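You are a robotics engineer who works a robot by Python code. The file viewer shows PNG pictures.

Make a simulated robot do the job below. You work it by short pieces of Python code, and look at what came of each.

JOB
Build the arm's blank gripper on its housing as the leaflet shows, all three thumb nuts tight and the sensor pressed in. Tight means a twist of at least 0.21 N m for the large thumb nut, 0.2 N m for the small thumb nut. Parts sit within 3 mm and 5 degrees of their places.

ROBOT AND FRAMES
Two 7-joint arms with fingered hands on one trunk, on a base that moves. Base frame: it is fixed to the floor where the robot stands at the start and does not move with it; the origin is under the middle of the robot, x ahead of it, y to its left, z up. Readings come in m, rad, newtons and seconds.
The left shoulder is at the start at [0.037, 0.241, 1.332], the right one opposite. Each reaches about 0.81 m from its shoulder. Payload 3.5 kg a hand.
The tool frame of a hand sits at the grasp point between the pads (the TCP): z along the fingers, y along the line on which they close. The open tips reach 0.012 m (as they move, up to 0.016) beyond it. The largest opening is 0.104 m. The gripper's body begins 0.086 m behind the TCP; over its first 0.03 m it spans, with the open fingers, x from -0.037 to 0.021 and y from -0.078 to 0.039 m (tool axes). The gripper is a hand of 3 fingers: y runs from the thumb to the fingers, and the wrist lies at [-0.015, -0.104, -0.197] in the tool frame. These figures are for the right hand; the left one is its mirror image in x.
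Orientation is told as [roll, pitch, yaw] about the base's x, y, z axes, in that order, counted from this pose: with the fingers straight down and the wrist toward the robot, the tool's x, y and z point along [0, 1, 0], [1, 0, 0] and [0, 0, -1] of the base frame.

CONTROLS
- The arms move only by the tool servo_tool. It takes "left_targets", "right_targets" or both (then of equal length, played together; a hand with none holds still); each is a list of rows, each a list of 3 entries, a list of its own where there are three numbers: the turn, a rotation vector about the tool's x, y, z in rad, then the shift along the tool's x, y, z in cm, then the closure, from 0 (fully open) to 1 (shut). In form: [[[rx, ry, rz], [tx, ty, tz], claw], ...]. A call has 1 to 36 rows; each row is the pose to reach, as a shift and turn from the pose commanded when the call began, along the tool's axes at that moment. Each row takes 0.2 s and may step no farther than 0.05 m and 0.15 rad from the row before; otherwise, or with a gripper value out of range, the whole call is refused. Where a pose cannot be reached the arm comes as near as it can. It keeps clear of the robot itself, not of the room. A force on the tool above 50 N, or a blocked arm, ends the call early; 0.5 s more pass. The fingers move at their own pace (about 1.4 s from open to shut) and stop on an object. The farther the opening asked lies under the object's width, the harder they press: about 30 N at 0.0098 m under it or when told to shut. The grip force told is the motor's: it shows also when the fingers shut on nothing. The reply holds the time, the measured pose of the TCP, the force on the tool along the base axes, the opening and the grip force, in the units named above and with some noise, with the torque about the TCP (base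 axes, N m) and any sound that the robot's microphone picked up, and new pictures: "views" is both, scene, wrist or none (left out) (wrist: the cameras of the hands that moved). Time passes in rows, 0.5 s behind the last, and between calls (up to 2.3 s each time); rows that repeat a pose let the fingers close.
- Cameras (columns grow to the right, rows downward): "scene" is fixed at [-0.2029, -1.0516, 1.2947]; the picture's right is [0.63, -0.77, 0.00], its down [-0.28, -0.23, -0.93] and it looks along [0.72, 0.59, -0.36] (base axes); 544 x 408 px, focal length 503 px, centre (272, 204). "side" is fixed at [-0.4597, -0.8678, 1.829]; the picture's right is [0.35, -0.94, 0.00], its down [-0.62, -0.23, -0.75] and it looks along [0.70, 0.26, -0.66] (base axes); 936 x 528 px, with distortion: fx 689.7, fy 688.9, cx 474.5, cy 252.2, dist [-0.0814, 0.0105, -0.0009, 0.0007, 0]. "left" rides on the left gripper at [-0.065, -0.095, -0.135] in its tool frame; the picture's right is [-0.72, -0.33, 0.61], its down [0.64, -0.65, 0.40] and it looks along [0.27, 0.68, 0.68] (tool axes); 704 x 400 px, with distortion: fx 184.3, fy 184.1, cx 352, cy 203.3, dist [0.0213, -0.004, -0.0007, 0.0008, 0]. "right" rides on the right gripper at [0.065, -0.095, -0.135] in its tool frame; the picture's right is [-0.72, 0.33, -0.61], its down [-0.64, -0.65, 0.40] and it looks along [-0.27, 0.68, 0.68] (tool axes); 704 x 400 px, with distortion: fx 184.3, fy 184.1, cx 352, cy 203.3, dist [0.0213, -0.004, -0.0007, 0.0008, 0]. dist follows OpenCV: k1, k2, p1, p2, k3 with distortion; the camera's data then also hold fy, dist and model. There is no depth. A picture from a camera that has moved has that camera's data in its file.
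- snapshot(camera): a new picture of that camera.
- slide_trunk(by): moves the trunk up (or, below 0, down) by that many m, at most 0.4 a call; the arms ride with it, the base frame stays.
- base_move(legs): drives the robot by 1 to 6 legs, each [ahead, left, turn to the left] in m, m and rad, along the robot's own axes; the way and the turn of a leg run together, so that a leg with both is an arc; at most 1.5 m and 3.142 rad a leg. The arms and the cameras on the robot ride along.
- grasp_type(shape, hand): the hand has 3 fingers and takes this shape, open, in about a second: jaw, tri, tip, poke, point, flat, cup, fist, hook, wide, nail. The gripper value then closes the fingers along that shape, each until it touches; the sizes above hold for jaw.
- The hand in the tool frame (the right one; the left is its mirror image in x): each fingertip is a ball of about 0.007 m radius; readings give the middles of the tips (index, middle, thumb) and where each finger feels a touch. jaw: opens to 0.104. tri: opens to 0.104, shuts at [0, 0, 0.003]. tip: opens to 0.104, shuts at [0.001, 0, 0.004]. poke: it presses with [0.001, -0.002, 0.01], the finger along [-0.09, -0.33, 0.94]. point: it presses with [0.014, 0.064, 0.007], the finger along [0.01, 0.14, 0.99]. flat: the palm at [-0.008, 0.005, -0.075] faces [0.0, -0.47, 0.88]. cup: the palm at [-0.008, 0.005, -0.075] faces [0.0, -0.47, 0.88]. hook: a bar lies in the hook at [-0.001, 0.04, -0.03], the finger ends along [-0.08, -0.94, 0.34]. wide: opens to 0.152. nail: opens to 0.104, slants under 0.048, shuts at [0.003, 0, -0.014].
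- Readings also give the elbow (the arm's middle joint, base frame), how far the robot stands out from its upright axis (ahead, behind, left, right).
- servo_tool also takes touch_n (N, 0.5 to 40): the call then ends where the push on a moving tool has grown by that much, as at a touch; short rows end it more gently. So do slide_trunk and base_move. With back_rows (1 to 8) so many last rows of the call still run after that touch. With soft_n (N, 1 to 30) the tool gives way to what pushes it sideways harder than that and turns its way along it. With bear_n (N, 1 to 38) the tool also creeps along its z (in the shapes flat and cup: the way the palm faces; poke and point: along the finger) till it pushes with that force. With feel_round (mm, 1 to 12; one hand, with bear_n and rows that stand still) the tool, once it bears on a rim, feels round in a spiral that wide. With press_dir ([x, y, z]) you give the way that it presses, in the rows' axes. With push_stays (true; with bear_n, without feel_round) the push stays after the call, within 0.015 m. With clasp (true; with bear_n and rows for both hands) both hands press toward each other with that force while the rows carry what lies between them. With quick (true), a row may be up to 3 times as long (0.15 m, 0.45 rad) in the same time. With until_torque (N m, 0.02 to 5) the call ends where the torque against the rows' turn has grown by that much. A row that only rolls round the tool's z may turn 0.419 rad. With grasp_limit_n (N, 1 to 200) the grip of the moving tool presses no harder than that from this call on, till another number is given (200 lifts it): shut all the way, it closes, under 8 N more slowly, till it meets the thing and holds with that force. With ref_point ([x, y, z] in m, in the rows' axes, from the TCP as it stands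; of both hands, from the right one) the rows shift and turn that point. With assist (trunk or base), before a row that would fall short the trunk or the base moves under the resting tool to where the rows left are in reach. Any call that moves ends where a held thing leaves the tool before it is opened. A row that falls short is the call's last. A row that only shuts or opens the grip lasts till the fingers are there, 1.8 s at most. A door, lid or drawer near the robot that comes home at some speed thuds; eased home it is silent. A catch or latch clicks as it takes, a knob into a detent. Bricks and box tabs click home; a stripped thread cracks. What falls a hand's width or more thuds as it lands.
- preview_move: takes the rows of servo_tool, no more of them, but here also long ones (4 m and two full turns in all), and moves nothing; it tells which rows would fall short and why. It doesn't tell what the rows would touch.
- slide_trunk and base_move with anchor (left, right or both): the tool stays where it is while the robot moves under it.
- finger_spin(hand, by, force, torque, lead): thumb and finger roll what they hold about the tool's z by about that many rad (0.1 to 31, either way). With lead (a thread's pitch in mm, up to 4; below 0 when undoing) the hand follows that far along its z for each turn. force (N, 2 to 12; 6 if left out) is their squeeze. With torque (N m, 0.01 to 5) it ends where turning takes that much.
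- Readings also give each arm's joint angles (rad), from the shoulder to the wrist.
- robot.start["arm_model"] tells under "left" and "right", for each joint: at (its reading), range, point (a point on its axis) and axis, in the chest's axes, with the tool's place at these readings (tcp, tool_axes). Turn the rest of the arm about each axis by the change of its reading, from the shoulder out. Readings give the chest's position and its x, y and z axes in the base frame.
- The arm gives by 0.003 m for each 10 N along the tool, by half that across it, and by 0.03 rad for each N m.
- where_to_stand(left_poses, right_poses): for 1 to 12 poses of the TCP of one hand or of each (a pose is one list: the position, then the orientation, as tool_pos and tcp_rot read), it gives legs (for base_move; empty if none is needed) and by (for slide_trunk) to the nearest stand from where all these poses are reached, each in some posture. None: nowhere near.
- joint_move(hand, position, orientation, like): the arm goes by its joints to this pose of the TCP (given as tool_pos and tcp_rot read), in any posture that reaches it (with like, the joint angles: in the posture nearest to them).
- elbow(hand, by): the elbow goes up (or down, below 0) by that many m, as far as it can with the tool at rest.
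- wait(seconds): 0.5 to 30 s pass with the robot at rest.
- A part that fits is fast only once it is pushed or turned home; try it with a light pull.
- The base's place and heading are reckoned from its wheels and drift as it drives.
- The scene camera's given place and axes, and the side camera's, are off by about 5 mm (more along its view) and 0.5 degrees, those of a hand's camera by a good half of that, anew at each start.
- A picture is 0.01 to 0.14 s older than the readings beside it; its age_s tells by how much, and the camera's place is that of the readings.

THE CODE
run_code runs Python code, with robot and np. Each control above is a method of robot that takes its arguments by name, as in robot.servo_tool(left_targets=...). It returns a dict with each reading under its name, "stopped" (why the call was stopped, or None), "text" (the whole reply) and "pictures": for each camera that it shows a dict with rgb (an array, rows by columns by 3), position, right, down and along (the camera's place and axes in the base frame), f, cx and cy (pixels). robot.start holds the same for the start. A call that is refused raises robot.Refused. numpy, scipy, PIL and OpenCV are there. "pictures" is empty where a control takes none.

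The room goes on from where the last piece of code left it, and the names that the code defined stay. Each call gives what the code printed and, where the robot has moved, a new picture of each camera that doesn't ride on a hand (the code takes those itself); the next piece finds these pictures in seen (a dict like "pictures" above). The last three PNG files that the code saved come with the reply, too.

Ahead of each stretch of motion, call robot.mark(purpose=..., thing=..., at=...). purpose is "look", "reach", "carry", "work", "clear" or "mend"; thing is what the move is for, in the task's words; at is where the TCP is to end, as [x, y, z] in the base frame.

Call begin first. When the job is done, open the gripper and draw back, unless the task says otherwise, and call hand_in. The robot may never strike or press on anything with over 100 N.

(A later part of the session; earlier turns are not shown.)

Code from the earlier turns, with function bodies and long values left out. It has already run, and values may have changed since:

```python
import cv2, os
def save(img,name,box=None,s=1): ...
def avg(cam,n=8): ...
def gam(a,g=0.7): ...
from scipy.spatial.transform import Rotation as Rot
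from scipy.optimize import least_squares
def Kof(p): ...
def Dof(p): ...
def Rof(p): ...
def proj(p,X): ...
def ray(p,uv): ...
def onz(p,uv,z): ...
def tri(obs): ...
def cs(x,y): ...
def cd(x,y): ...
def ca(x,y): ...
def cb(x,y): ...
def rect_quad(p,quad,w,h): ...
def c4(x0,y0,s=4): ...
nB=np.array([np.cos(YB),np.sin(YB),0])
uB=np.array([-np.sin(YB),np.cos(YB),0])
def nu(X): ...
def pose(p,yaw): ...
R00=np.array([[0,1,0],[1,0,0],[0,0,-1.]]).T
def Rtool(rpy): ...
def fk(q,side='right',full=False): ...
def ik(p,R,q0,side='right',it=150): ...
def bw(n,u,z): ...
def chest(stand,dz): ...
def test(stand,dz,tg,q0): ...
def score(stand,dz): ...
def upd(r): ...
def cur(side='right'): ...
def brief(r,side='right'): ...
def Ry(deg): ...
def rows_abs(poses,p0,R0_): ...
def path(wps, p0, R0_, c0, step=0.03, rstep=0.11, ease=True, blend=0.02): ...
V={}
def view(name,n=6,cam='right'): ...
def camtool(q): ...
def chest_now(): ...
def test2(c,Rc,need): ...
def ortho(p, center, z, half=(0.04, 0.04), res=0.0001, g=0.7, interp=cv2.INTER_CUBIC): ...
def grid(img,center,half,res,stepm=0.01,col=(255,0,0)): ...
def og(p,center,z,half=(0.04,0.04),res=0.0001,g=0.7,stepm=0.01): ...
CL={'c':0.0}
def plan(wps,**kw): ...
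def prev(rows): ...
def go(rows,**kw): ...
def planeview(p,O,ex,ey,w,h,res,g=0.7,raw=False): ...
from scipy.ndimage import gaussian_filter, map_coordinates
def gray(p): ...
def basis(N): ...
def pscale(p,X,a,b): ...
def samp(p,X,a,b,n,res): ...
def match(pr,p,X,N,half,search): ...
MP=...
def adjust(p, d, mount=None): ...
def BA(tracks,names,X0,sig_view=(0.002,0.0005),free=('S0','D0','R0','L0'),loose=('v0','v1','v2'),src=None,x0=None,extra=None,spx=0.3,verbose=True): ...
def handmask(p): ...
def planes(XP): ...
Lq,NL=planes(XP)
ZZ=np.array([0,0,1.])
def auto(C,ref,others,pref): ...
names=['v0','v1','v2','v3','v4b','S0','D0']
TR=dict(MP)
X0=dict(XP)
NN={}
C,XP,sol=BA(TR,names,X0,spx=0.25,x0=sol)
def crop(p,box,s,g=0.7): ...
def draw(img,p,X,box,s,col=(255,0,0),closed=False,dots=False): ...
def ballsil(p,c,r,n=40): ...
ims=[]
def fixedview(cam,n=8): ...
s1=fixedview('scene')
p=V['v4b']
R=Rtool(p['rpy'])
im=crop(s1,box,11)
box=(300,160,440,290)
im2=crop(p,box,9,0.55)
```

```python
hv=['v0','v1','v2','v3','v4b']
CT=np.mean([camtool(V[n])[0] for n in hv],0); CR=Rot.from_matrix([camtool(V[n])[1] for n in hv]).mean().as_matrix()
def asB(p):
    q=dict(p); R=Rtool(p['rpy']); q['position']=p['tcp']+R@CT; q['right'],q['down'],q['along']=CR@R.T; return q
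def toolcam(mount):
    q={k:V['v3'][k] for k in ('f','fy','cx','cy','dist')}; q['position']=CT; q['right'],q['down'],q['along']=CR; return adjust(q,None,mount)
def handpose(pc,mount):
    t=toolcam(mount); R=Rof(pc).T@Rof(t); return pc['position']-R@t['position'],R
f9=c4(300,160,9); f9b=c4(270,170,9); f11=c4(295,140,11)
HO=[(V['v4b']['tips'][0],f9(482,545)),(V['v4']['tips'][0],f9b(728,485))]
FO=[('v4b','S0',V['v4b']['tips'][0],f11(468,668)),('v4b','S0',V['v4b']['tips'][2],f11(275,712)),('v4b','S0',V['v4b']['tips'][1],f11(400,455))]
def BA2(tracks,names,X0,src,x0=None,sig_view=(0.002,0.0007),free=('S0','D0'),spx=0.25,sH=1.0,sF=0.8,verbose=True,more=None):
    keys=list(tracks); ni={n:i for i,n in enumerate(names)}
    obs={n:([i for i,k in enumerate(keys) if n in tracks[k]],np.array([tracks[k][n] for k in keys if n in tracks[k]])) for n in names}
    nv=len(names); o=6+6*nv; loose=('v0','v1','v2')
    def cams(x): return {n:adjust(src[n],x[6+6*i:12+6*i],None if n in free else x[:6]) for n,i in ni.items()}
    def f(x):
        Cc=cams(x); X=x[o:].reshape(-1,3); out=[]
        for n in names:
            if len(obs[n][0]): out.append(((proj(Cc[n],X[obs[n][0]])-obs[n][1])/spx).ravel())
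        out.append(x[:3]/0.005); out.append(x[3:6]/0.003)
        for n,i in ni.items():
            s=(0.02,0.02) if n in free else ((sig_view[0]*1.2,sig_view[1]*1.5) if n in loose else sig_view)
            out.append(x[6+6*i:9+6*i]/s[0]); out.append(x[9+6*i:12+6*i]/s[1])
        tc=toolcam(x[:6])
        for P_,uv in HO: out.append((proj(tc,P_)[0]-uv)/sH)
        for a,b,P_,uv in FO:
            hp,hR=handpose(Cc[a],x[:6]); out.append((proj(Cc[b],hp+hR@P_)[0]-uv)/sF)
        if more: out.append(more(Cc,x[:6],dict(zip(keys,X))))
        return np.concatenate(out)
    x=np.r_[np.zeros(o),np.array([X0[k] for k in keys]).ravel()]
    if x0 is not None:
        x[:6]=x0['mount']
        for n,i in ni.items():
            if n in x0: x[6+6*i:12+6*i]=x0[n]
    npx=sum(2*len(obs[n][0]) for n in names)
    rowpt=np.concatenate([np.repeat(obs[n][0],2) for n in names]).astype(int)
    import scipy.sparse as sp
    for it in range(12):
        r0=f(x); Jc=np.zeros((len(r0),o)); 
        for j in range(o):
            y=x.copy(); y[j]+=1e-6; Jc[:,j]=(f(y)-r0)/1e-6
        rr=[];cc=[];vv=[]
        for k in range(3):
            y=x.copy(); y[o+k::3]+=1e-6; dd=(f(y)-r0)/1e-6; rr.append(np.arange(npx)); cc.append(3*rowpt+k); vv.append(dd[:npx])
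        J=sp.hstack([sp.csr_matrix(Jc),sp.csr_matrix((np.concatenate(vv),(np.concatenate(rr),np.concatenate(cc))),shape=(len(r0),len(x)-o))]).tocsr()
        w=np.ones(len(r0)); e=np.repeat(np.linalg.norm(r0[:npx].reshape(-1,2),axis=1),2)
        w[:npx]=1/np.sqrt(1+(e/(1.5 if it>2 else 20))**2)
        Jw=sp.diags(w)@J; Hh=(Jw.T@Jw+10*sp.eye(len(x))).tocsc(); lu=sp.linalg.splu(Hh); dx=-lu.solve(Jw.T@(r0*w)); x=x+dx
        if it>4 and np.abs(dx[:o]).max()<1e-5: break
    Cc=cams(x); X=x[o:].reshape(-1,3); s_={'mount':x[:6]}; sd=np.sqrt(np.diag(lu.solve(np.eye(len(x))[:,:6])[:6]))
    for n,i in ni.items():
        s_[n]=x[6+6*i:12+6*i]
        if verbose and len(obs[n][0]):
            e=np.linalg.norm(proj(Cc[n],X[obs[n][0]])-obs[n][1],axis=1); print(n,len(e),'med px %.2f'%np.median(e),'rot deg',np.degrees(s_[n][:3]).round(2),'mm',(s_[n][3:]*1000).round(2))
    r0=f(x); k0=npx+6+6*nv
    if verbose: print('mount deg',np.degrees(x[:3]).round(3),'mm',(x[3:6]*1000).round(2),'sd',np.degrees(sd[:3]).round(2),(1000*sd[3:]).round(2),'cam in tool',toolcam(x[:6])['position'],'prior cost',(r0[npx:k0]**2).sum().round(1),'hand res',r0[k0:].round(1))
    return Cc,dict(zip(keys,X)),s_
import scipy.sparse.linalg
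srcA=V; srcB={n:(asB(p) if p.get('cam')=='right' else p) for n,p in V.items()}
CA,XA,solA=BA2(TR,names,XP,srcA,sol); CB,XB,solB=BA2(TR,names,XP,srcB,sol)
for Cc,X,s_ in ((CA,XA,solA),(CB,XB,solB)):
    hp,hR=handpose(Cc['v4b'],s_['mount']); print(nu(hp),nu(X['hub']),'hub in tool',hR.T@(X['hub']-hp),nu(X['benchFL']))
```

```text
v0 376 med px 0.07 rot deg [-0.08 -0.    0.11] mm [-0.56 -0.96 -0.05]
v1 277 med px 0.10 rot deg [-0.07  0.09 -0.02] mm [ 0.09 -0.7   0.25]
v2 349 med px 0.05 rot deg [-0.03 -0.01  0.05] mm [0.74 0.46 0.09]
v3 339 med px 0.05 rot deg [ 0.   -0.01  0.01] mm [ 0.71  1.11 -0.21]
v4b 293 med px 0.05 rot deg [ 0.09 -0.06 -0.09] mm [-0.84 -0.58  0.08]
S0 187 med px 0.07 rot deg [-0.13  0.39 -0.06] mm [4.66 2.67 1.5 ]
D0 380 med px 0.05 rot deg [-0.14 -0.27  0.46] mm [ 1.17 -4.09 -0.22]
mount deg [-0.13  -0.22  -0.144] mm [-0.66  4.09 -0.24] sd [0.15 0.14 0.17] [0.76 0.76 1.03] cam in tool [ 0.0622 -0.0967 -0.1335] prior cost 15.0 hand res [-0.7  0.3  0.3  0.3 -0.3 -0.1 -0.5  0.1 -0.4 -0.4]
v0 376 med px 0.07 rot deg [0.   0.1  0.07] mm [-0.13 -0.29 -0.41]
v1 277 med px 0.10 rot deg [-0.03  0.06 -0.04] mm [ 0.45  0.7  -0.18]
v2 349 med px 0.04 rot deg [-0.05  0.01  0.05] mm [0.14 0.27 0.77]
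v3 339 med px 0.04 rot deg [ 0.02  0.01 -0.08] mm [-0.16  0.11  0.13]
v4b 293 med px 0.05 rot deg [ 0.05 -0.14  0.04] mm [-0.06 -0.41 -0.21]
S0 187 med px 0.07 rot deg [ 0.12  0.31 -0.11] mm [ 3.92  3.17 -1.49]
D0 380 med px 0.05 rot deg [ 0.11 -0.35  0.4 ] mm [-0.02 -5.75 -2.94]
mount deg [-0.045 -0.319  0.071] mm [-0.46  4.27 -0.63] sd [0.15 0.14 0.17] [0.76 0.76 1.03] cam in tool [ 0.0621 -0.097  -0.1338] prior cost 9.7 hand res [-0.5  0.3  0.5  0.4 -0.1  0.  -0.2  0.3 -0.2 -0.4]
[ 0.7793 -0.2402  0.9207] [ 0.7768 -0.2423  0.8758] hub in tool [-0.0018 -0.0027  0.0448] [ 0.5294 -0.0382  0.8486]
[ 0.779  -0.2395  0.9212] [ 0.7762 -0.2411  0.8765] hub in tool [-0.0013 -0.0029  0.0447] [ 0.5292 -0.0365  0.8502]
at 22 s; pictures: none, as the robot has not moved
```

```python
# working solution: mean of both pose sources
def meanpose(p,q):
    o=dict(p); o['position']=(p['position']+q['position'])/2; o['right'],o['down'],o['along']=Rot.from_matrix([Rof(p),Rof(q)]).mean().as_matrix(); return o
def asM(p): return meanpose(p,asB(p)) if p.get('cam')=='right' else p
srcM={n:asM(p) for n,p in V.items()}
C,XP,sol=BA2(TR,names,XA,srcM,solA,verbose=False)
C['v4']=adjust(asM(V['v4']),sol['v4b'],sol['mount'])
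def circ(n,u,z,r,a0=0,a1=360,k=60):
    t=np.radians(np.linspace(a0,a1,k)); return (n+r*np.cos(t))[:,None]*nB+(u+r*np.sin(t))[:,None]*uB+np.array([0,0,z])
def edge_meas(p,X,rng=2.0,pol=None,thr=2.0):
    uv=proj(p,X); t=np.gradient(uv,axis=0); t/=np.linalg.norm(t,axis=1)[:,None]+1e-12; nrm=np.stack([t[:,1],-t[:,0]],1)
    s=np.arange(-rng-0.6,rng+0.61,0.1); m=(uv[:,None,:]+s[None,:,None]*nrm[:,None,:])
    if 'spl' not in p:
        from scipy.ndimage import spline_filter
        p['spl']=[spline_filter(p['rgbf'][...,c].astype(float),3) for c in range(3)]
    prof=np.stack([map_coordinates(p['spl'][c],[m[...,1],m[...,0]],order=3,prefilter=False,mode='nearest') for c in range(3)],-1)
    d=(prof[:,10:]-prof[:,:-10]); ss=s[5:-5]
    g=np.linalg.norm(d,axis=2) if pol is None else d@(np.array(pol,float)/np.linalg.norm(pol))
    i=g.argmax(1); ok=(i>0)&(i<len(ss)-1)&(g.max(1)>thr); i=np.clip(i,1,len(ss)-2); ar=np.arange(len(i))
    den=g[ar,i-1]-2*g[ar,i]+g[ar,i+1]; off=ss[i]+0.1*np.clip(0.5*(g[ar,i-1]-g[ar,i+1])/np.where(np.abs(den)<1e-9,-1,den),-1,1)
    h,w=p['rgb'].shape[:2]; ok&=(uv[:,0]>3)&(uv[:,0]<w-4)&(uv[:,1]>3)&(uv[:,1]<h-4)
    if 'occ' in p: ok&=p['occ'][np.clip(uv[:,1].round().astype(int),0,h-1),np.clip(uv[:,0].round().astype(int),0,w-1)]==0
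    return uv+off[:,None]*nrm,nrm,ok
def efit(model,par,free,views,rngs=(2.5,1.5,1.0,1.0),verbose=True,prior=None):
    par=dict(par)
    for rg in rngs:
        ms=[[edge_meas(p,X,rg) for X in model(par,p)] for p in views]
        def f(x):
            q=dict(par); q.update(zip(free,x)); out=[]
            for p,m in zip(views,ms):
                for X,(uv,nrm,ok) in zip(model(q,p),m): out.append(((proj(p,X)-uv)*nrm).sum(1)[ok])
            if prior: out.append(np.array([(q[k]-v)/s*0.3 for k,(v,s) in prior.items()]))
            return np.concatenate(out)
        x0=np.array([par[k] for k in free]); s=least_squares(f,x0,loss='soft_l1',f_scale=0.15,x_scale=[1 if k.startswith('a') else 1e-3 for k in free]); par.update(zip(free,map(float,s.x)))
    if verbose: print({k:round(par[k]*(1 if k.startswith('a') else 1000),2) for k in free},'n',len(s.fun),'med',np.median(np.abs(s.fun)).round(3))
    return par
def azim(p,n,u):
    d=nu(p['position']); return np.degrees(np.arctan2(d[1]-u,d[0]-n))
def overlay(p,curves,s=10,pad=10,g=0.7,box=None):
    uv=np.concatenate([proj(p,X) for X in curves]); h,w=p['rgb'].shape[:2]
    if box is None: box=(max(0,int(uv[:,0].min()-pad)),max(0,int(uv[:,1].min()-pad)),min(w,int(uv[:,0].max()+pad)),min(h,int(uv[:,1].max()+pad)))
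    im=crop(p,box,s,g)
    for X in curves: draw(im,p,X,box,s)
    return im
def hcat(ims):
    H=max(i.shape[0] for i in ims); return np.hstack([np.pad(i,((0,H-i.shape[0]),(0,4),(0,0))) for i in ims])
def crank(q,p):
    a=azim(p,q['n'],q['u'])
    return [circ(q['n'],q['u'],q['zd'],q['Rd'],a+100,a+260,30),circ(q['n'],q['u'],q['zb'],q['Rd'],a-80,a+80,30),circ(q['n'],q['u'],q['zh'],q['rb'],k=16),circ(q['n'],q['u'],q['zh'],q['Rh'],a-85,a+85,12),circ(q['n'],q['u'],q['zd'],q['Rh'],a-80,a+80,12)]
h=nu(XP['hub']); ck=dict(n=h[0],u=h[1],zh=h[2],zd=h[2]-0.011,zb=h[2]-0.016,Rd=0.02,Rh=0.007,rb=0.0035)
ck=efit(crank,ck,list(ck),[C['v4'],C['v3'],C['v2'],C['v0'],C['D0']])
save(hcat([overlay(C[n],crank(ck,C[n]),12 if n=='v4' else 14,6) for n in ('v4','v3','D0')]),'a.png')
save(hcat([og(C['v4'],(ck['n'],ck['u']),z,(0.03,0.03),0.0001,stepm=0.005) for z in (ck['zd']+0.006,ck['zh'])]),'b.png')
```

```text
{'n': 776.89, 'u': -241.63, 'zh': 876.18, 'zd': 865.59, 'zb': 860.2, 'Rd': 21.85, 'Rh': 3.96, 'rb': 3.79} n 446 med 0.114
at 22 s; pictures: a.png, b.png
```

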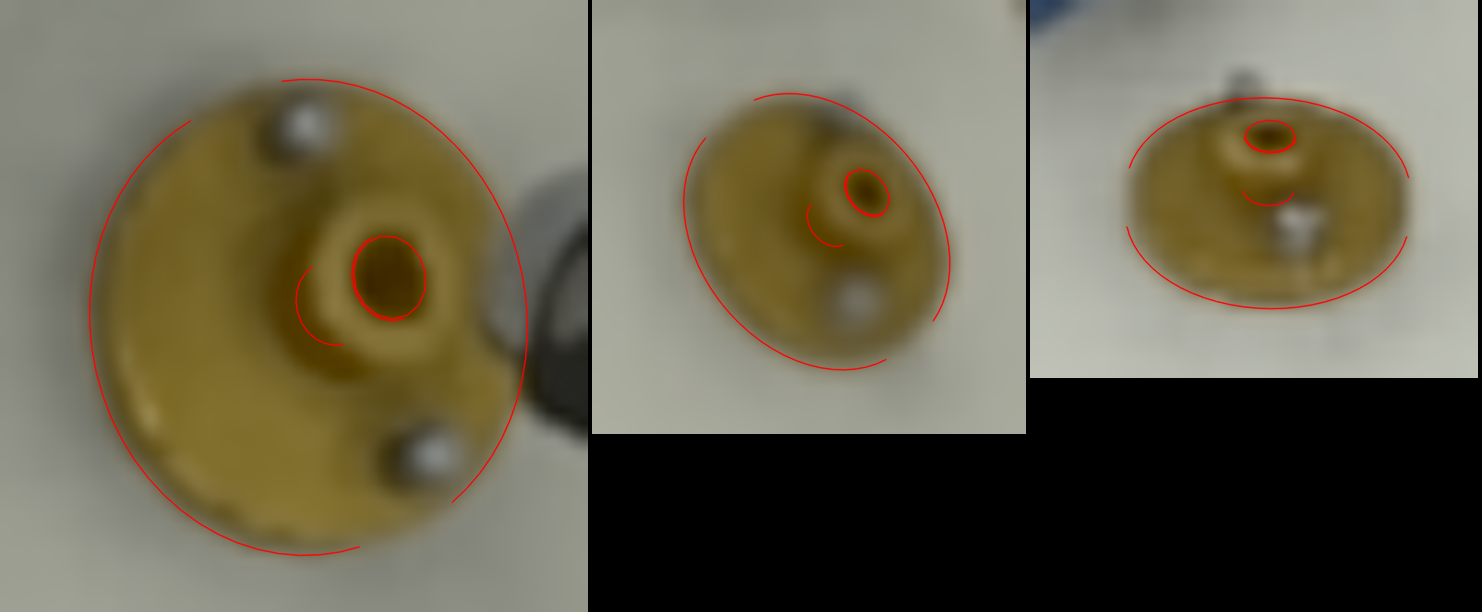

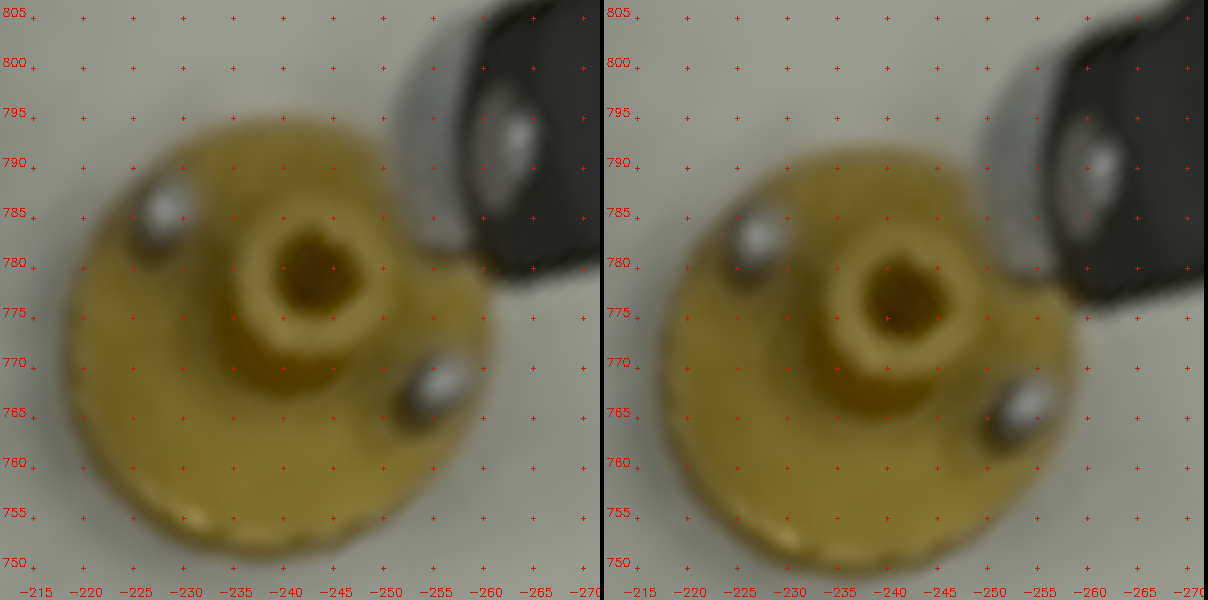

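```python
def hand_of(pc): return handpose(pc,sol['mount'])
def plan_from(p0,R0_,wps,**kw): return rows_abs(path(wps,p0,R0_,CL['c'],**kw),p0,R0_)
hp,hR=hand_of(C['v4b']); print(nu(hp),np.degrees(Rot.from_matrix(hR@R00.T).as_euler('xyz')))
g=bw(ck['n'],ck['u'],0); Z=lambda z: np.array([0,0,z])
Rg=Ry(3)
poses=[(g*0.6+hp*np.array([.4,.4,0])+Z(0.917),Rg,0.75),(g+Z(0.912),Rg,0.79)]+[(g+Z(z),Rg,0.79) for z in (0.907,0.902,0.897,0.892,0.887,0.883,0.880,0.878,0.8765,0.875,0.8735,0.872)]
robot.mark(purpose='reach',thing='crank disc',at=(g+Z(0.876)).tolist())
r=go(rows_abs(poses,hp,hR),touch_n=2.5); print(r['right_fingertips'])
v=view('v5',8); pc=adjust(asM(v),sol['v4b'],sol['mount']); print(nu(hand_of(pc)[0]),camtool(v)[0])
save(overlay(pc,crank(ck,pc),12,25),'a.png')
```

```text
[ 0.7791 -0.2399  0.9209] [ -0.1429  -0.099  -19.948 ]
t=24.9 stop=stopped in row 13 (right hand): the force on the tool changed by as much as was asked; the commanded pose now lies on the row's line, as far along as the tool got nu=[ 0.777  -0.2403  0.8775] rpy=[0.11 0.29] yawB=2.80 F=[0.2, -0.8, 0.5] M=[-0.04, 0.0, 0.03] gap=0.0217 gf=0.0 q=[1.227, 0.461, -1.056, 1.449, 0.571, -1.37, 0.937]
    right joints allow a turn about the tool's z of: [1.396, -1.571]
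    stopped in row 13 (right hand): the force on the tool changed by as much as was asked; the commanded pose now lies on the row's line, as far along as the tool got
[[0.0, 0.0179, 0.0043], [-0.0089, -0.0037, -0.0471], [-0.0001, -0.0193, 0.0035]]
[ 0.7767 -0.2414  0.8772] [ 0.0632 -0.094  -0.135 ]
at 25 s; pictures: scene, side, a.png
```

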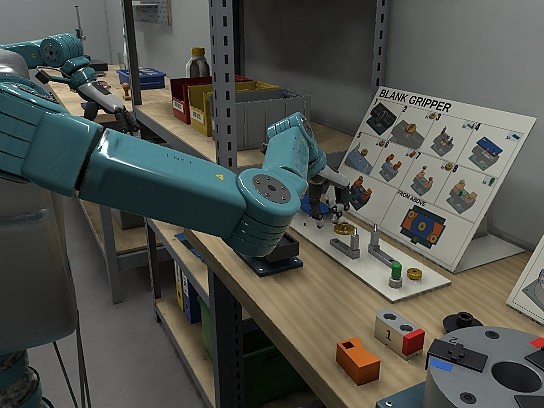

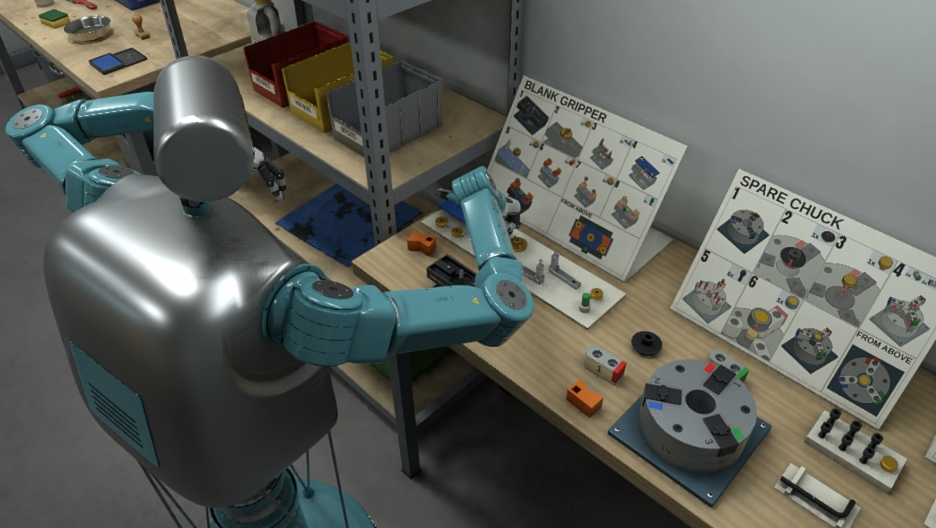

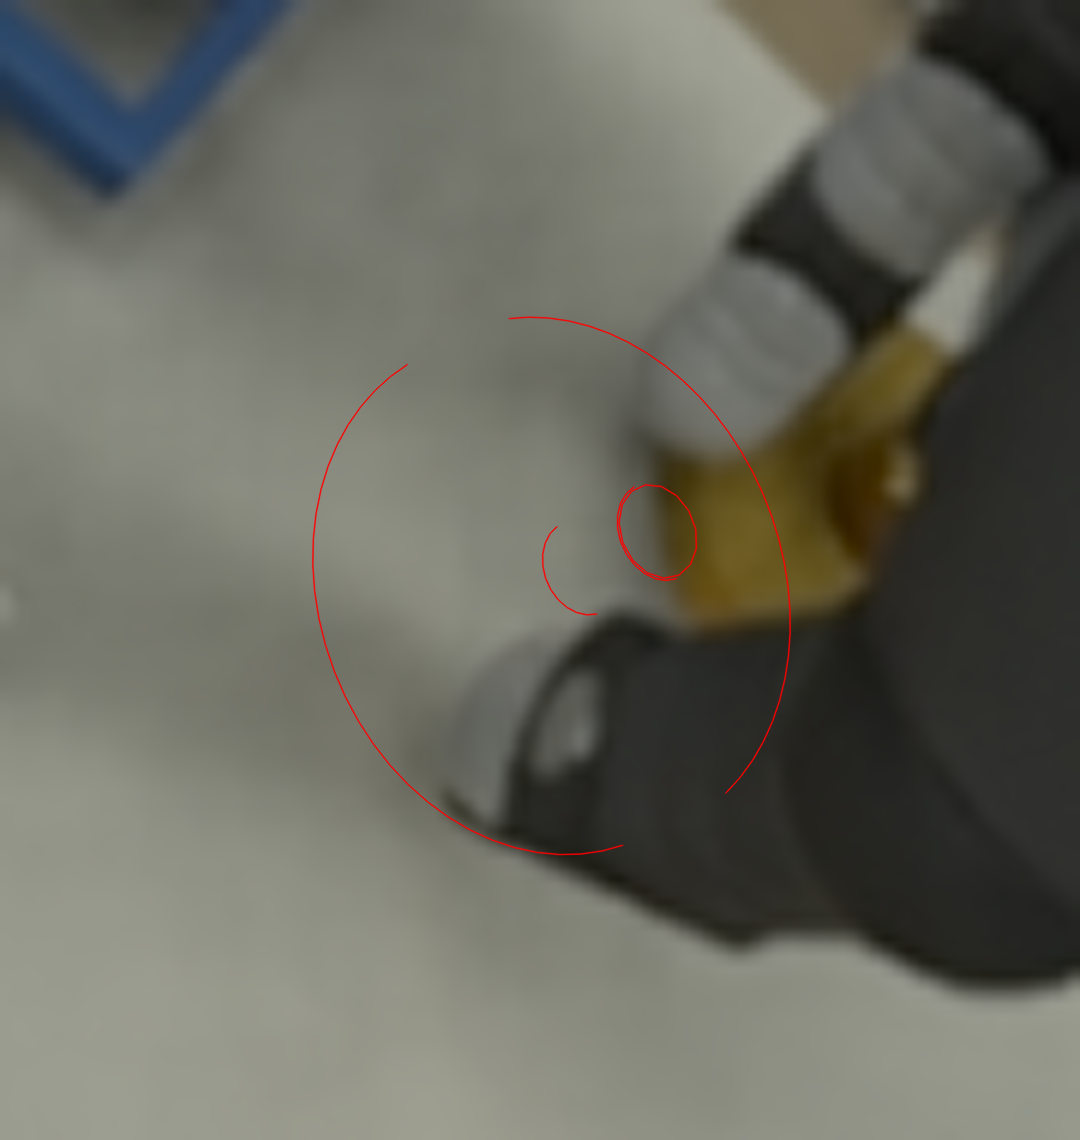

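```python
s1=fixedview('scene'); d1=fixedview('side')
save(hcat([crop(s1,(300,180,390,260),9),crop(d1,(480,205,570,285),9)]),'a.png')
save(crop(V['v5'],(150,100,500,400),4),'b.png')
print(r['text'])
```

```text
t: 24.9
left_tool_pos: [0.4242, -0.0539, 1.0049]
left_tcp_rot: [-0.06, 0.069, -0.998]
left_force: [-1.3, -0.1, -0.2]
left_moment: [0.03, 0.02, -0.04]
left_finger_gap: 0.1037
left_gripper_force: 0.1
left_shape: jaw
left_fingertips: [[-0.0054, 0.0583, 0.003], [0.0108, 0.0597, 0.0037], [-0.0001, -0.0589, 0.0018]]
left_joint angles: [1.347, 1.552, -0.965, 2.51, -1.475, 1.131, -2.894]
left_elbow: [0.2747, 0.2871, 1.1637]
right_tool_pos: [0.6195, -0.527, 0.8775]
right_tcp_rot: [0.002, 0.005, -0.356]
right_force: [0.2, -0.8, 0.5]
right_moment: [-0.04, 0.0, 0.03]
right_finger_gap: 0.0217
right_gripper_force: 0.0
right_shape: tip
right_fingertips: [[0.0, 0.0179, 0.0043], [-0.0089, -0.0037, -0.0471], [-0.0001, -0.0193, 0.0035]]
right_joint angles: [1.227, 0.461, -1.056, 1.449, 0.571, -1.37, 0.937]
right_elbow: [0.2742, -0.6353, 1.0338]
right joints allow a turn about the tool's z of: [1.396, -1.571]
trunk travel left (down, up): [-0.258, 0.496]
robot x, y, heading: [0.0395, -0.2141, -0.242]
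stands out: [0.688, 0.24, 0.606, 0.429]
chest position: [0.0932, -0.2283, 1.164]
chest axes: [[0.9574, -0.238, -0.1635], [0.2412, 0.9705, 0.0], [0.1587, -0.0394, 0.9865]]
stopped in row 13 (right hand): the force on the tool changed by as much as was asked; the commanded pose now lies on the row's line, as far along as the tool got
at 25 s; pictures: a.png, b.png
```

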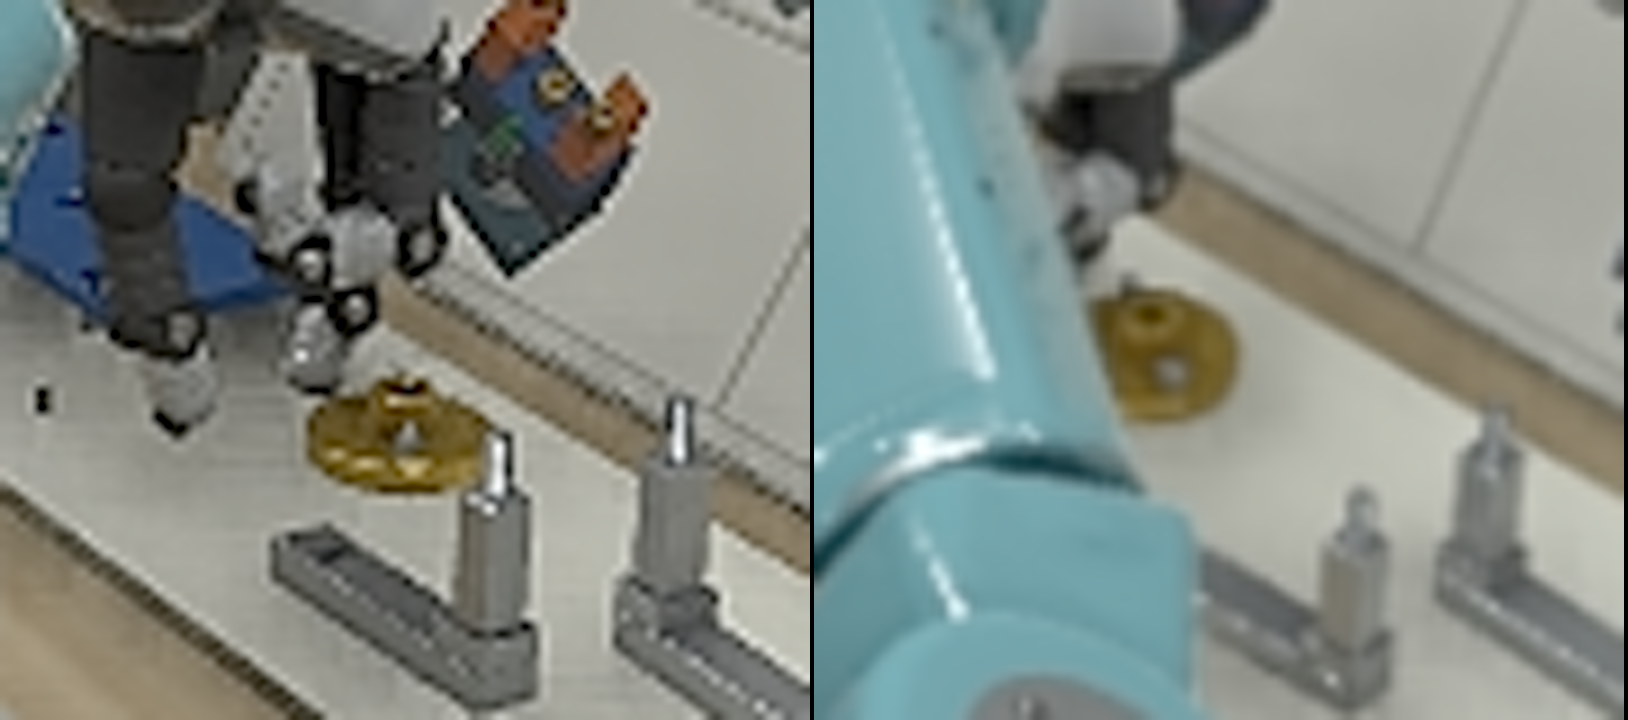

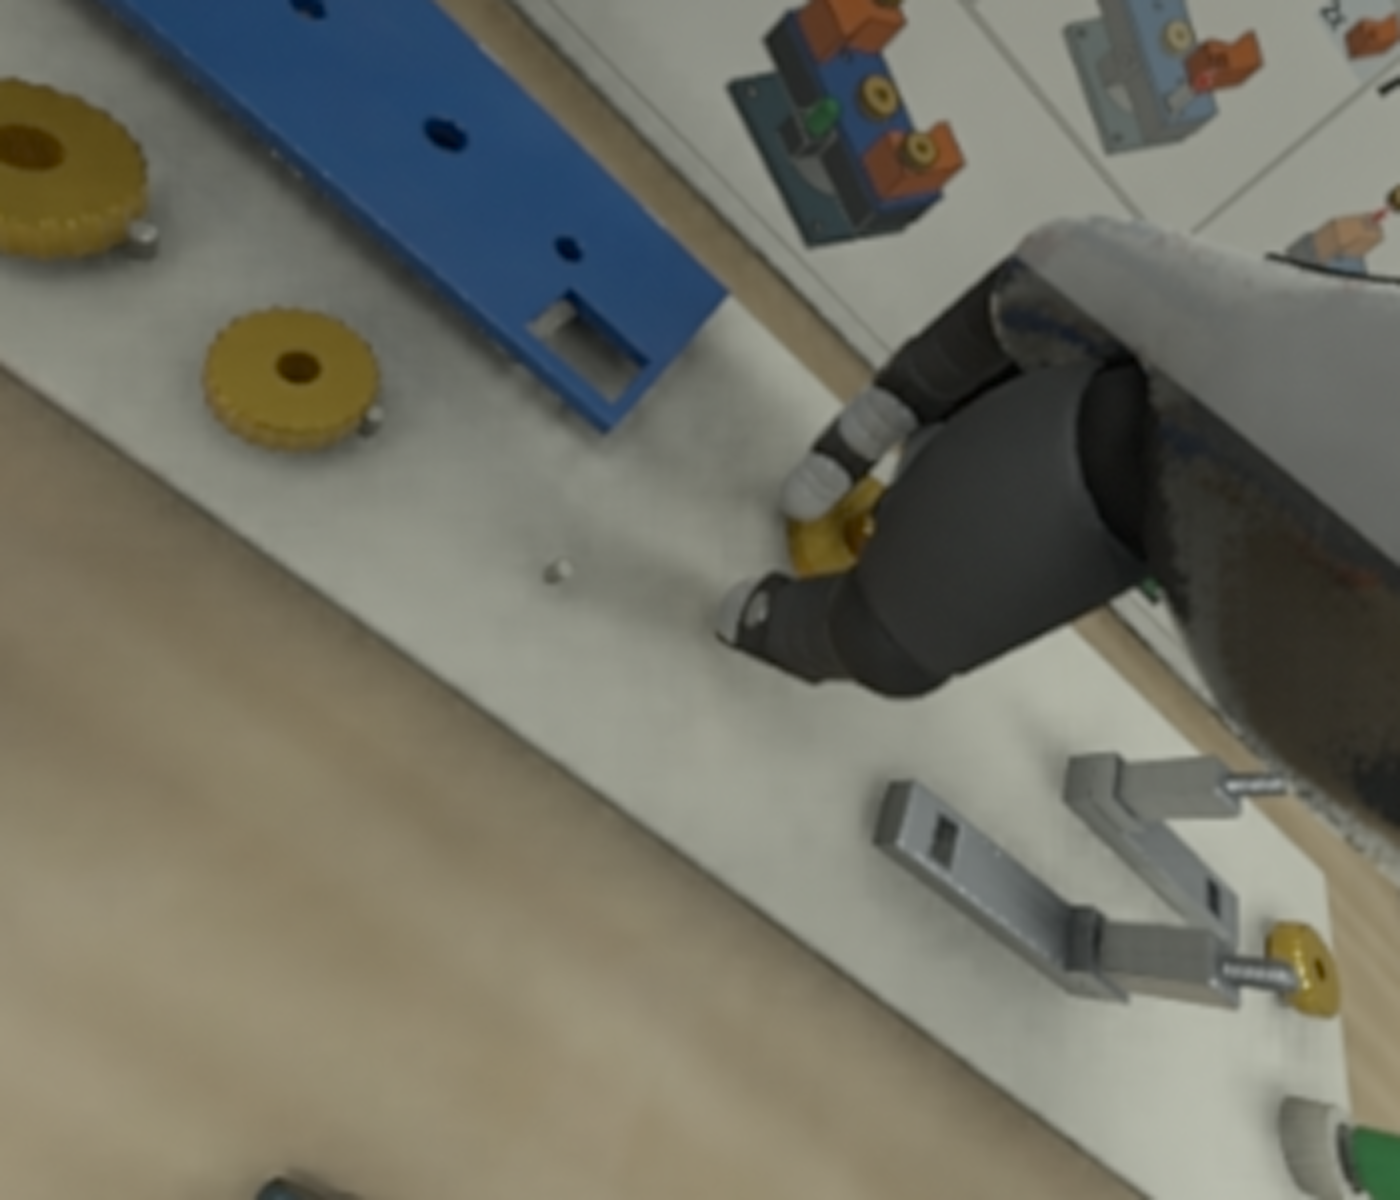

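```python
fs=c4(300,180,9); fd=c4(480,205,9)
print(nu(onz(s1,fs(403,384),0.8762)),nu(onz(d1,fd(1147-814,315),0.8762)),nu(onz(C['S0'],MP['hub']['S0'],0.8762)),nu(onz(C['D0'],MP['hub']['D0'],0.8762)))
h=nu(onz(d1,fd(1147-814,315),0.8762))
ck2=dict(ck,n=h[0],u=h[1])
def crank2(q,p): return crank(q,p)[:3]
ck2=efit(crank2,ck2,['n','u'],[s1,d1])
save(hcat([overlay(p,crank2(ck2,p),16,8) for p in (s1,d1)]),'a.png')
print({k:nu(XP[k]) for k in MP})
```

```text
[ 0.8052 -0.2623  0.8762] [ 0.8022 -0.2647  0.8762] [ 0.7774 -0.2411  0.8762] [ 0.7762 -0.2411  0.8762]
{'n': 803.27, 'u': -264.88} n 128 med 0.191
{'nutA': array([ 0.7399, -0.0963,  0.8731]), 'nutB': array([ 0.7397, -0.1456,  0.8719]), 'hub': array([ 0.7765, -0.2417,  0.8762]), 'covC': array([ 0.7998, -0.1237,  0.8757]), 'trayFL': array([ 0.7181, -0.0527,  0.858 ]), 'trayFR': array([ 0.7177, -0.5196,  0.8568]), 'leafBL': array([ 0.8759, -0.0769,  0.8569]), 'leafTL': array([ 1.0255, -0.0776,  1.1154]), 'leafBR': array([ 0.8754, -0.4955,  0.8547]), 'leafTR': array([ 1.0223, -0.4965,  1.1157]), 'stud': array([ 0.6117, -0.2861,  0.9276]), 'screwFR': array([ 0.5752, -0.3356,  0.8613]), 'screwFL': array([ 0.5757, -0.2354,  0.861 ]), 'benchFL': array([ 0.5293, -0.0373,  0.8494]), 'jaw2h': array([ 0.5715, -0.6038,  0.8792])}
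at 25 s; pictures: a.png
```

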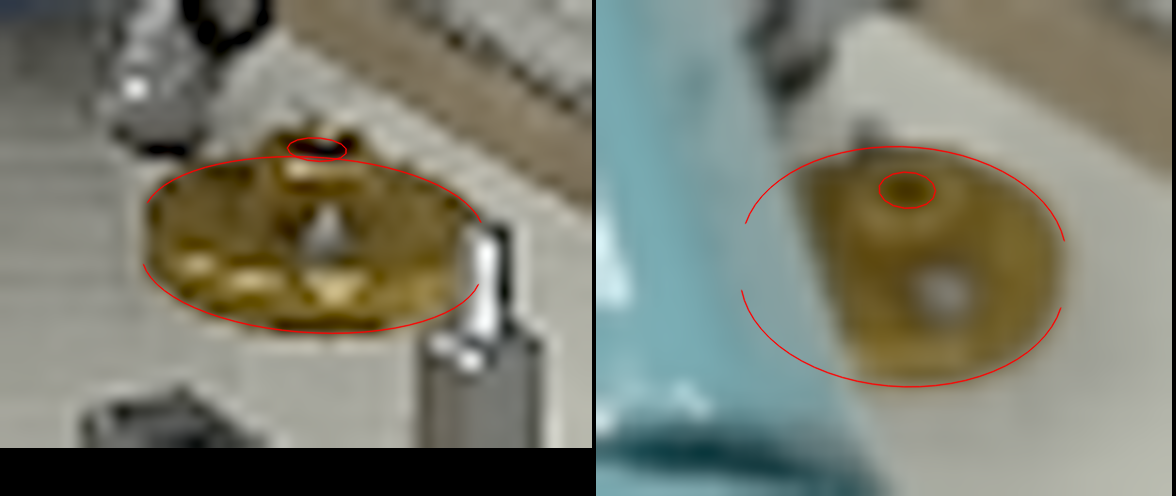

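```python
g=bw(0.8033,-0.2649,0); p0,R0_=cur()
robot.mark(purpose='mend',thing='crank disc, which slid on the tray',at=(g+Z(0.905)).tolist())
r=go(plan([(p0+Z(0.03),Rg,0.76),(g+Z(0.912),Rg,0.76),(g+Z(0.905),Rg,0.76)],step=0.02,blend=0.008)); print(r['right_fingertips'])
v=view('v6',12); print(camtool(v)[0])
def register(name,base=None,verbose=True,maxn=150,rounds=2):
    # pose of a new hand view from the known patches
    p=adjust(asM(V[name]),None,sol['mount']); pr=p
    keys=[k for k in NN if k in XP and k not in DEAD]
    for rd in range(rounds):
        obs=[];hm=cv2.dilate(handmask(p),np.ones((11,11),np.uint8)); h,w=hm.shape
        for k in keys:
            X=XP[k]
            if (X-p['position'])@p['along']<0.04: continue
            uv=proj(p,X)[0]
            if not(10<uv[0]<w-10 and 10<uv[1]<h-10) or hm[int(uv[1]),int(uv[0])]: continue
            ref=k.split('_')[0]; N=NN[k]; a,b=basis(N)
            s=min(np.sqrt(pscale(C[ref],X,a,b).prod()),np.sqrt(pscale(p,X,a,b).prod()))
            mm=match(C[ref],p,X,N,(7 if abs(N[2])<0.99 else 5)/s,(3 if rd==0 else 1.5)/s)
            if mm and mm[1]>0.92: obs.append((k,mm[0]))
        if len(obs)<5: print('few',len(obs)); break
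        Xs=np.array([XP[k] for k,_ in obs]); U=np.array([u for _,u in obs])
        f=lambda d: np.r_[((proj(adjust(pr,d),Xs)-U)/0.2).ravel(),d[:3]/0.003,d[3:]/0.001]
        s_=least_squares(f,np.zeros(6),loss='soft_l1',x_scale=1e-3); p=adjust(pr,s_.x)
    if len(obs)>=5:
        for k,u in obs: TR[k][name]=u
        sol[name]=s_.x
        if verbose: print(name,len(obs),'med',np.median(np.linalg.norm(proj(p,Xs)-U,axis=1)).round(2),np.degrees(s_.x[:3]).round(2),(s_.x[3:]*1000).round(2))
    C[name]=p; return p
DEAD={k for k in NN if abs(NN[k][2])>0.99 and np.linalg.norm((XP[k]-XP['hub'])[:2])<0.035}
register('v5'); pc=register('v6')
print(nu(hand_of(pc)[0]))
save(overlay(pc,crank2(ck2,pc),12,25),'a.png'); save(gam(v['rgb']),'b.png',s=2)
```

```text
t=26.1 stop=None nu=[ 0.8039 -0.2656  0.904 ] rpy=[-0.11  0.17] yawB=2.80 F=[0.1, 0.2, -0.8] M=[-0.03, -0.03, 0.01] gap=0.0216 gf=0.1 q=[1.283, 0.48, -1.011, 1.37, 0.627, -1.356, 0.831]
    right joints allow a turn about the tool's z of: [1.222, -1.396]
[[-0.0006, 0.0183, 0.0044], [-0.0089, -0.0037, -0.0471], [0.0007, -0.0196, 0.0027]]
[ 0.0643 -0.0948 -0.1353]
v5 195 med 0.1 [ 0.   -0.05 -0.04] [0.08 0.13 0.35]
v6 185 med 0.08 [-0.05 -0.16 -0.04] [-0.99 -0.05  0.7 ]
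[ 0.8029 -0.2661  0.905 ]
at 26 s; pictures: scene, side, a.png, b.png
```

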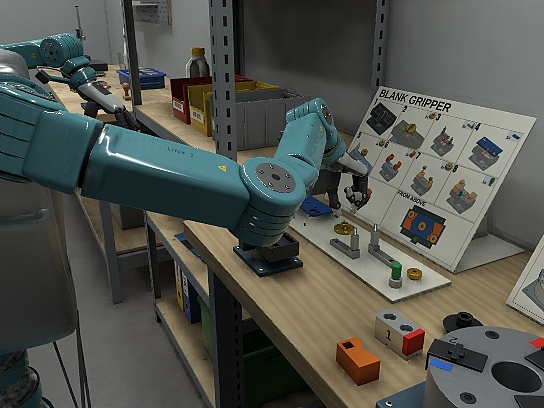

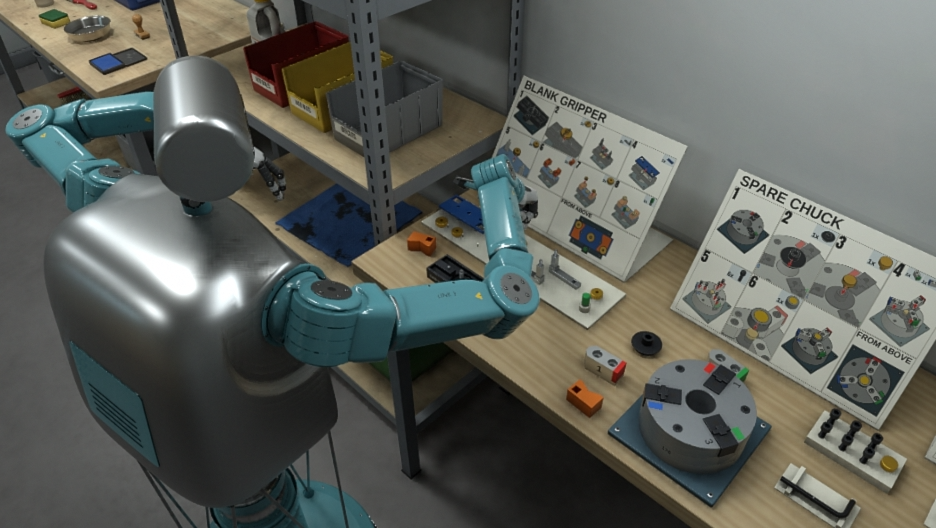

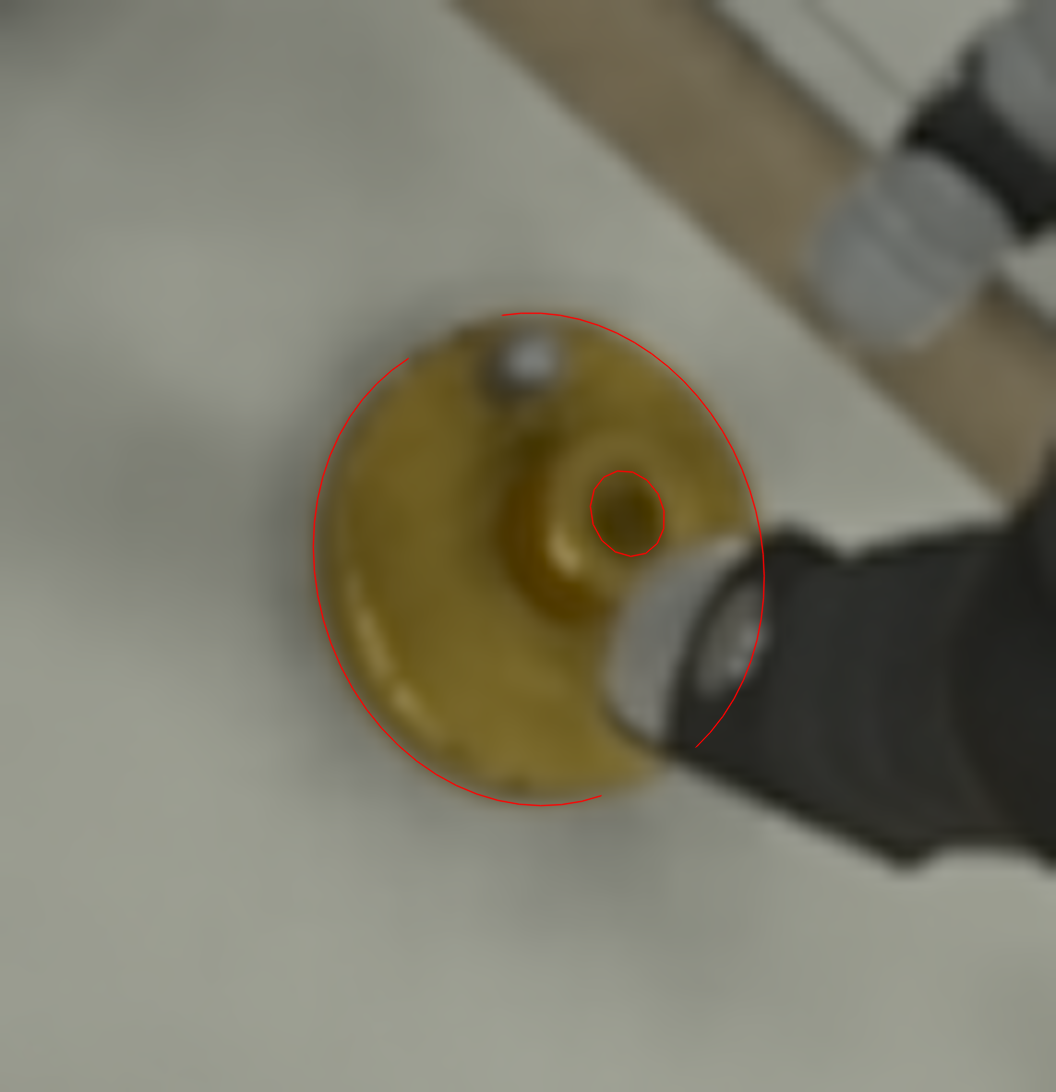

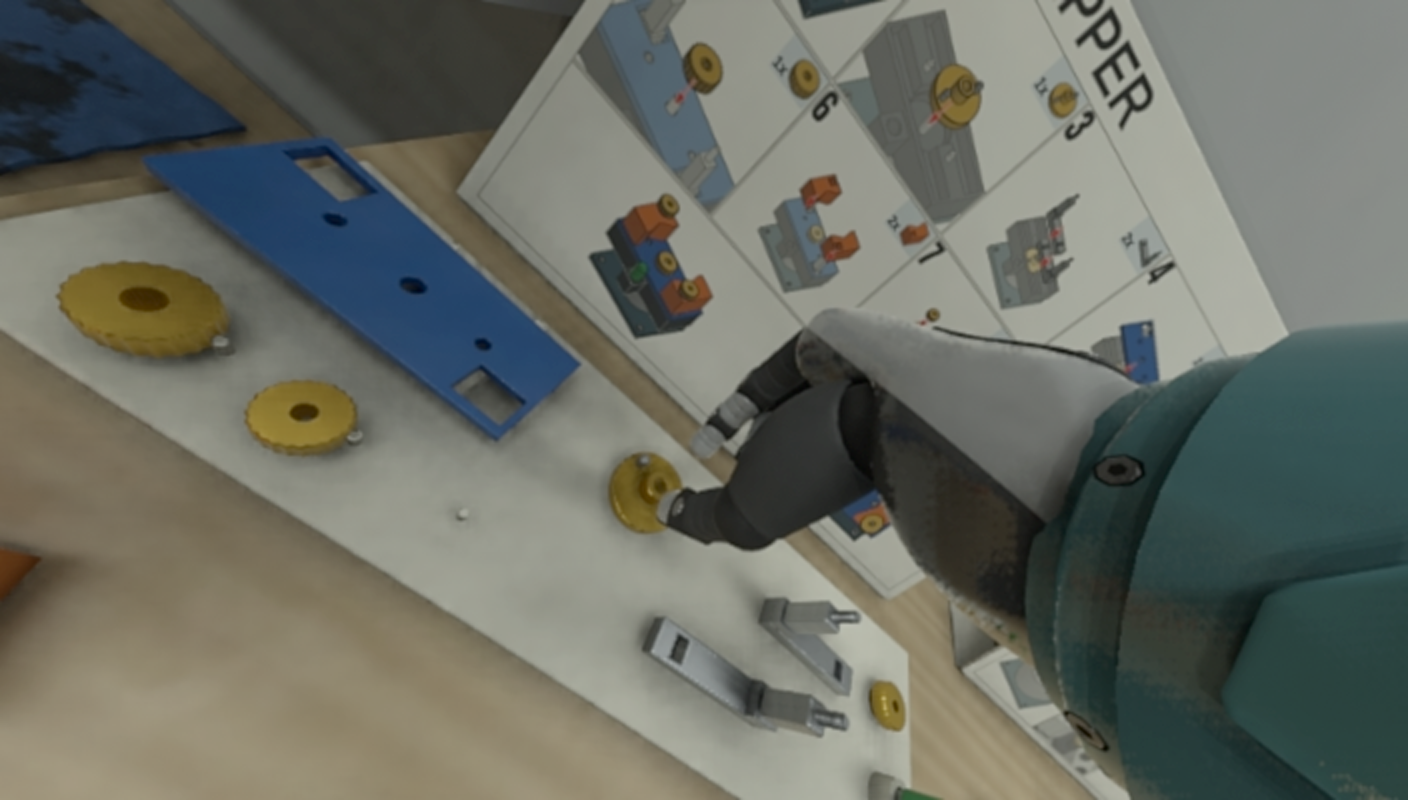

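```python
def occ_gray(p,dil=3,thr=0.22):
    # finger mask: dull pixels inside the hand's outline
    a=p['rgbf']; dark=(a.max(2)<62)&((a.max(2)-a.min(2))<14); m=(dark&(handmask(p)>0)).astype(np.uint8)
    hp,hR=hand_of(p)
    for k in (0,2):
        c=hp+hR@p['tips'][k]; cv2.fillPoly(m,[proj(p,ballsil(p,c,0.0085)).round().astype(np.int32)],1)
    p['occ']=cv2.dilate(m,np.ones((2*dil+1,2*dil+1),np.uint8)); return p
names=['v0','v1','v2','v3','v4b','v5','v6','S0','D0']
def rebundle(verbose=True):
    global C,XP,sol
    src={n:asM(V[n]) for n in names}; Cn,XP,sn=BA2(TR,names,XP,src,sol,verbose=verbose); sol.update(sn); C.update(Cn)
rebundle()
pc=occ_gray(C['v6'],2)
ck=efit(crank2,ck,['n','u','zh','zd','zb','Rd','rb'],[adjust(asM(V['v4']),sol['v4b'],sol['mount']),C['v3'],C['v2'],C['v0'],C['D0']])
ck2=efit(crank2,dict(ck,n=ck2['n'],u=ck2['u']),['n','u'],[pc])
def blob(p,uv,r=2.5,sign=1,ch=None):
    g=p['rgbf'][...,2] if ch is None else p['rgbf']@np.array(ch,np.float32); uv=np.array(uv,float)
    for _ in range(6):
        s=np.arange(-r,r+.01,0.25); A,B=np.meshgrid(s,s); val=sign*map_coordinates(g,[uv[1]+B,uv[0]+A],order=3); ok=A*A+B*B<=r*r
        w=np.clip(val-(val[ok].max()+np.median(val[ok]))/2,0,None)*ok; uv=uv+np.array([(w*A).sum(),(w*B).sum()])/w.sum()
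    return uv
uv=blob(pc,proj(pc,bw(ck2['n']+0.0086,ck2['u']+0.0138,0.872))[0])
for z in (0.871,0.872,0.873):
    q=nu(onz(pc,uv,z)); d=q[:2]-[ck2['n'],ck2['u']]; print(z,np.linalg.norm(d),np.degrees(np.arctan2(d[1],d[0])))
hp,hR=hand_of(pc); print(nu(hp),hR.T@(bw(ck2['n'],ck2['u'],ck2['zh'])-hp))
```

```text
v0 376 med px 0.07 rot deg [-0.04  0.09  0.08] mm [-0.42 -0.84 -0.09]
v1 277 med px 0.10 rot deg [-0.06  0.06 -0.02] mm [ 0.22 -0.03 -0.04]
v2 349 med px 0.05 rot deg [-0.03  0.02  0.07] mm [0.53 0.34 0.31]
v3 339 med px 0.05 rot deg [ 0.02  0.02 -0.02] mm [ 0.37  0.58 -0.14]
v4b 293 med px 0.06 rot deg [ 0.08 -0.06 -0.  ] mm [-0.15 -0.48 -0.42]
v5 195 med px 0.04 rot deg [ 0.01 -0.   -0.02] mm [ 0.32  0.18 -0.04]
v6 185 med px 0.04 rot deg [-0.03 -0.08 -0.02] mm [-0.69 -0.04  0.52]
S0 187 med px 0.08 rot deg [ 0.05  0.41 -0.12] mm [3.46 2.37 0.54]
D0 380 med px 0.05 rot deg [ 0.03 -0.25  0.4 ] mm [ 0.03 -5.58  0.15]
mount deg [-0.107 -0.299  0.003] mm [-0.44  4.15 -0.59] sd [0.13 0.12 0.16] [0.72 0.73 1.01] cam in tool [ 0.0621 -0.0969 -0.1339] prior cost 11.6 hand res [-0.6  0.3  0.4  0.3 -0.2 -0.1 -0.3  0.2 -0.4 -0.4]
{'n': 777.01, 'u': -241.5, 'zh': 875.51, 'zd': 865.18, 'zb': 859.59, 'Rd': 21.82, 'rb': 3.78} n 372 med 0.1
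{'n': 803.28, 'u': -264.76} n 56 med 0.122
0.871 0.016035046195712072 57.164857115062716
0.872 0.01591343860445033 59.628523403342875
0.873 0.015821674061039404 62.125435765799025
[ 0.803  -0.266   0.9047] [0.0013 0.0004 0.0292]
at 26 s; pictures: none, as the robot has not moved
```

```python
g=bw(ck2['n'],ck2['u'],0)
poses=[(g+Z(z),Rg,0.79) for z in (0.898,0.890,0.883,0.879,0.8776,0.8776)]+[(g+Z(0.8776),Rg,1.0)]
robot.mark(purpose='reach',thing='crank disc',at=(g+Z(0.8776)).tolist())
r=go(rows_abs(poses,hp,hR),grasp_limit_n=12); print(r['right_fingertips'])
v=view('v7',8); pc=register('v7'); print(nu(hand_of(pc)[0]))
s1=fixedview('scene')
save(hcat([overlay(pc,crank2(ck2,pc),12,15),overlay(s1,crank2(ck2,s1),14,16)]),'a.png')
```

```text
t=28.0 stop=None nu=[ 0.8031 -0.2657  0.8779] rpy=[ 0.29 -0.29] yawB=3.26 F=[0.9, -0.1, 1.6] M=[0.01, -0.06, 0.0] gap=0.0065 gf=12.4 q=[1.236, 0.476, -1.018, 1.353, 0.597, -1.292, 0.836]
    right_touch: [[0.0021, 0.0097, 0.0084], -, [0.0004, -0.0091, 0.0034]]
    right joints allow a turn about the tool's z of: [1.222, -1.396]
[[0.0005, 0.0122, 0.0049], [-0.0089, -0.0037, -0.0471], [-0.0004, -0.0151, 0.0028]]
v7 151 med 0.11 [ 0.03 -0.02 -0.01] [0.5  0.79 0.65]
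[ 0.8034 -0.2646  0.8788]
at 28 s; pictures: scene, side, a.png
```

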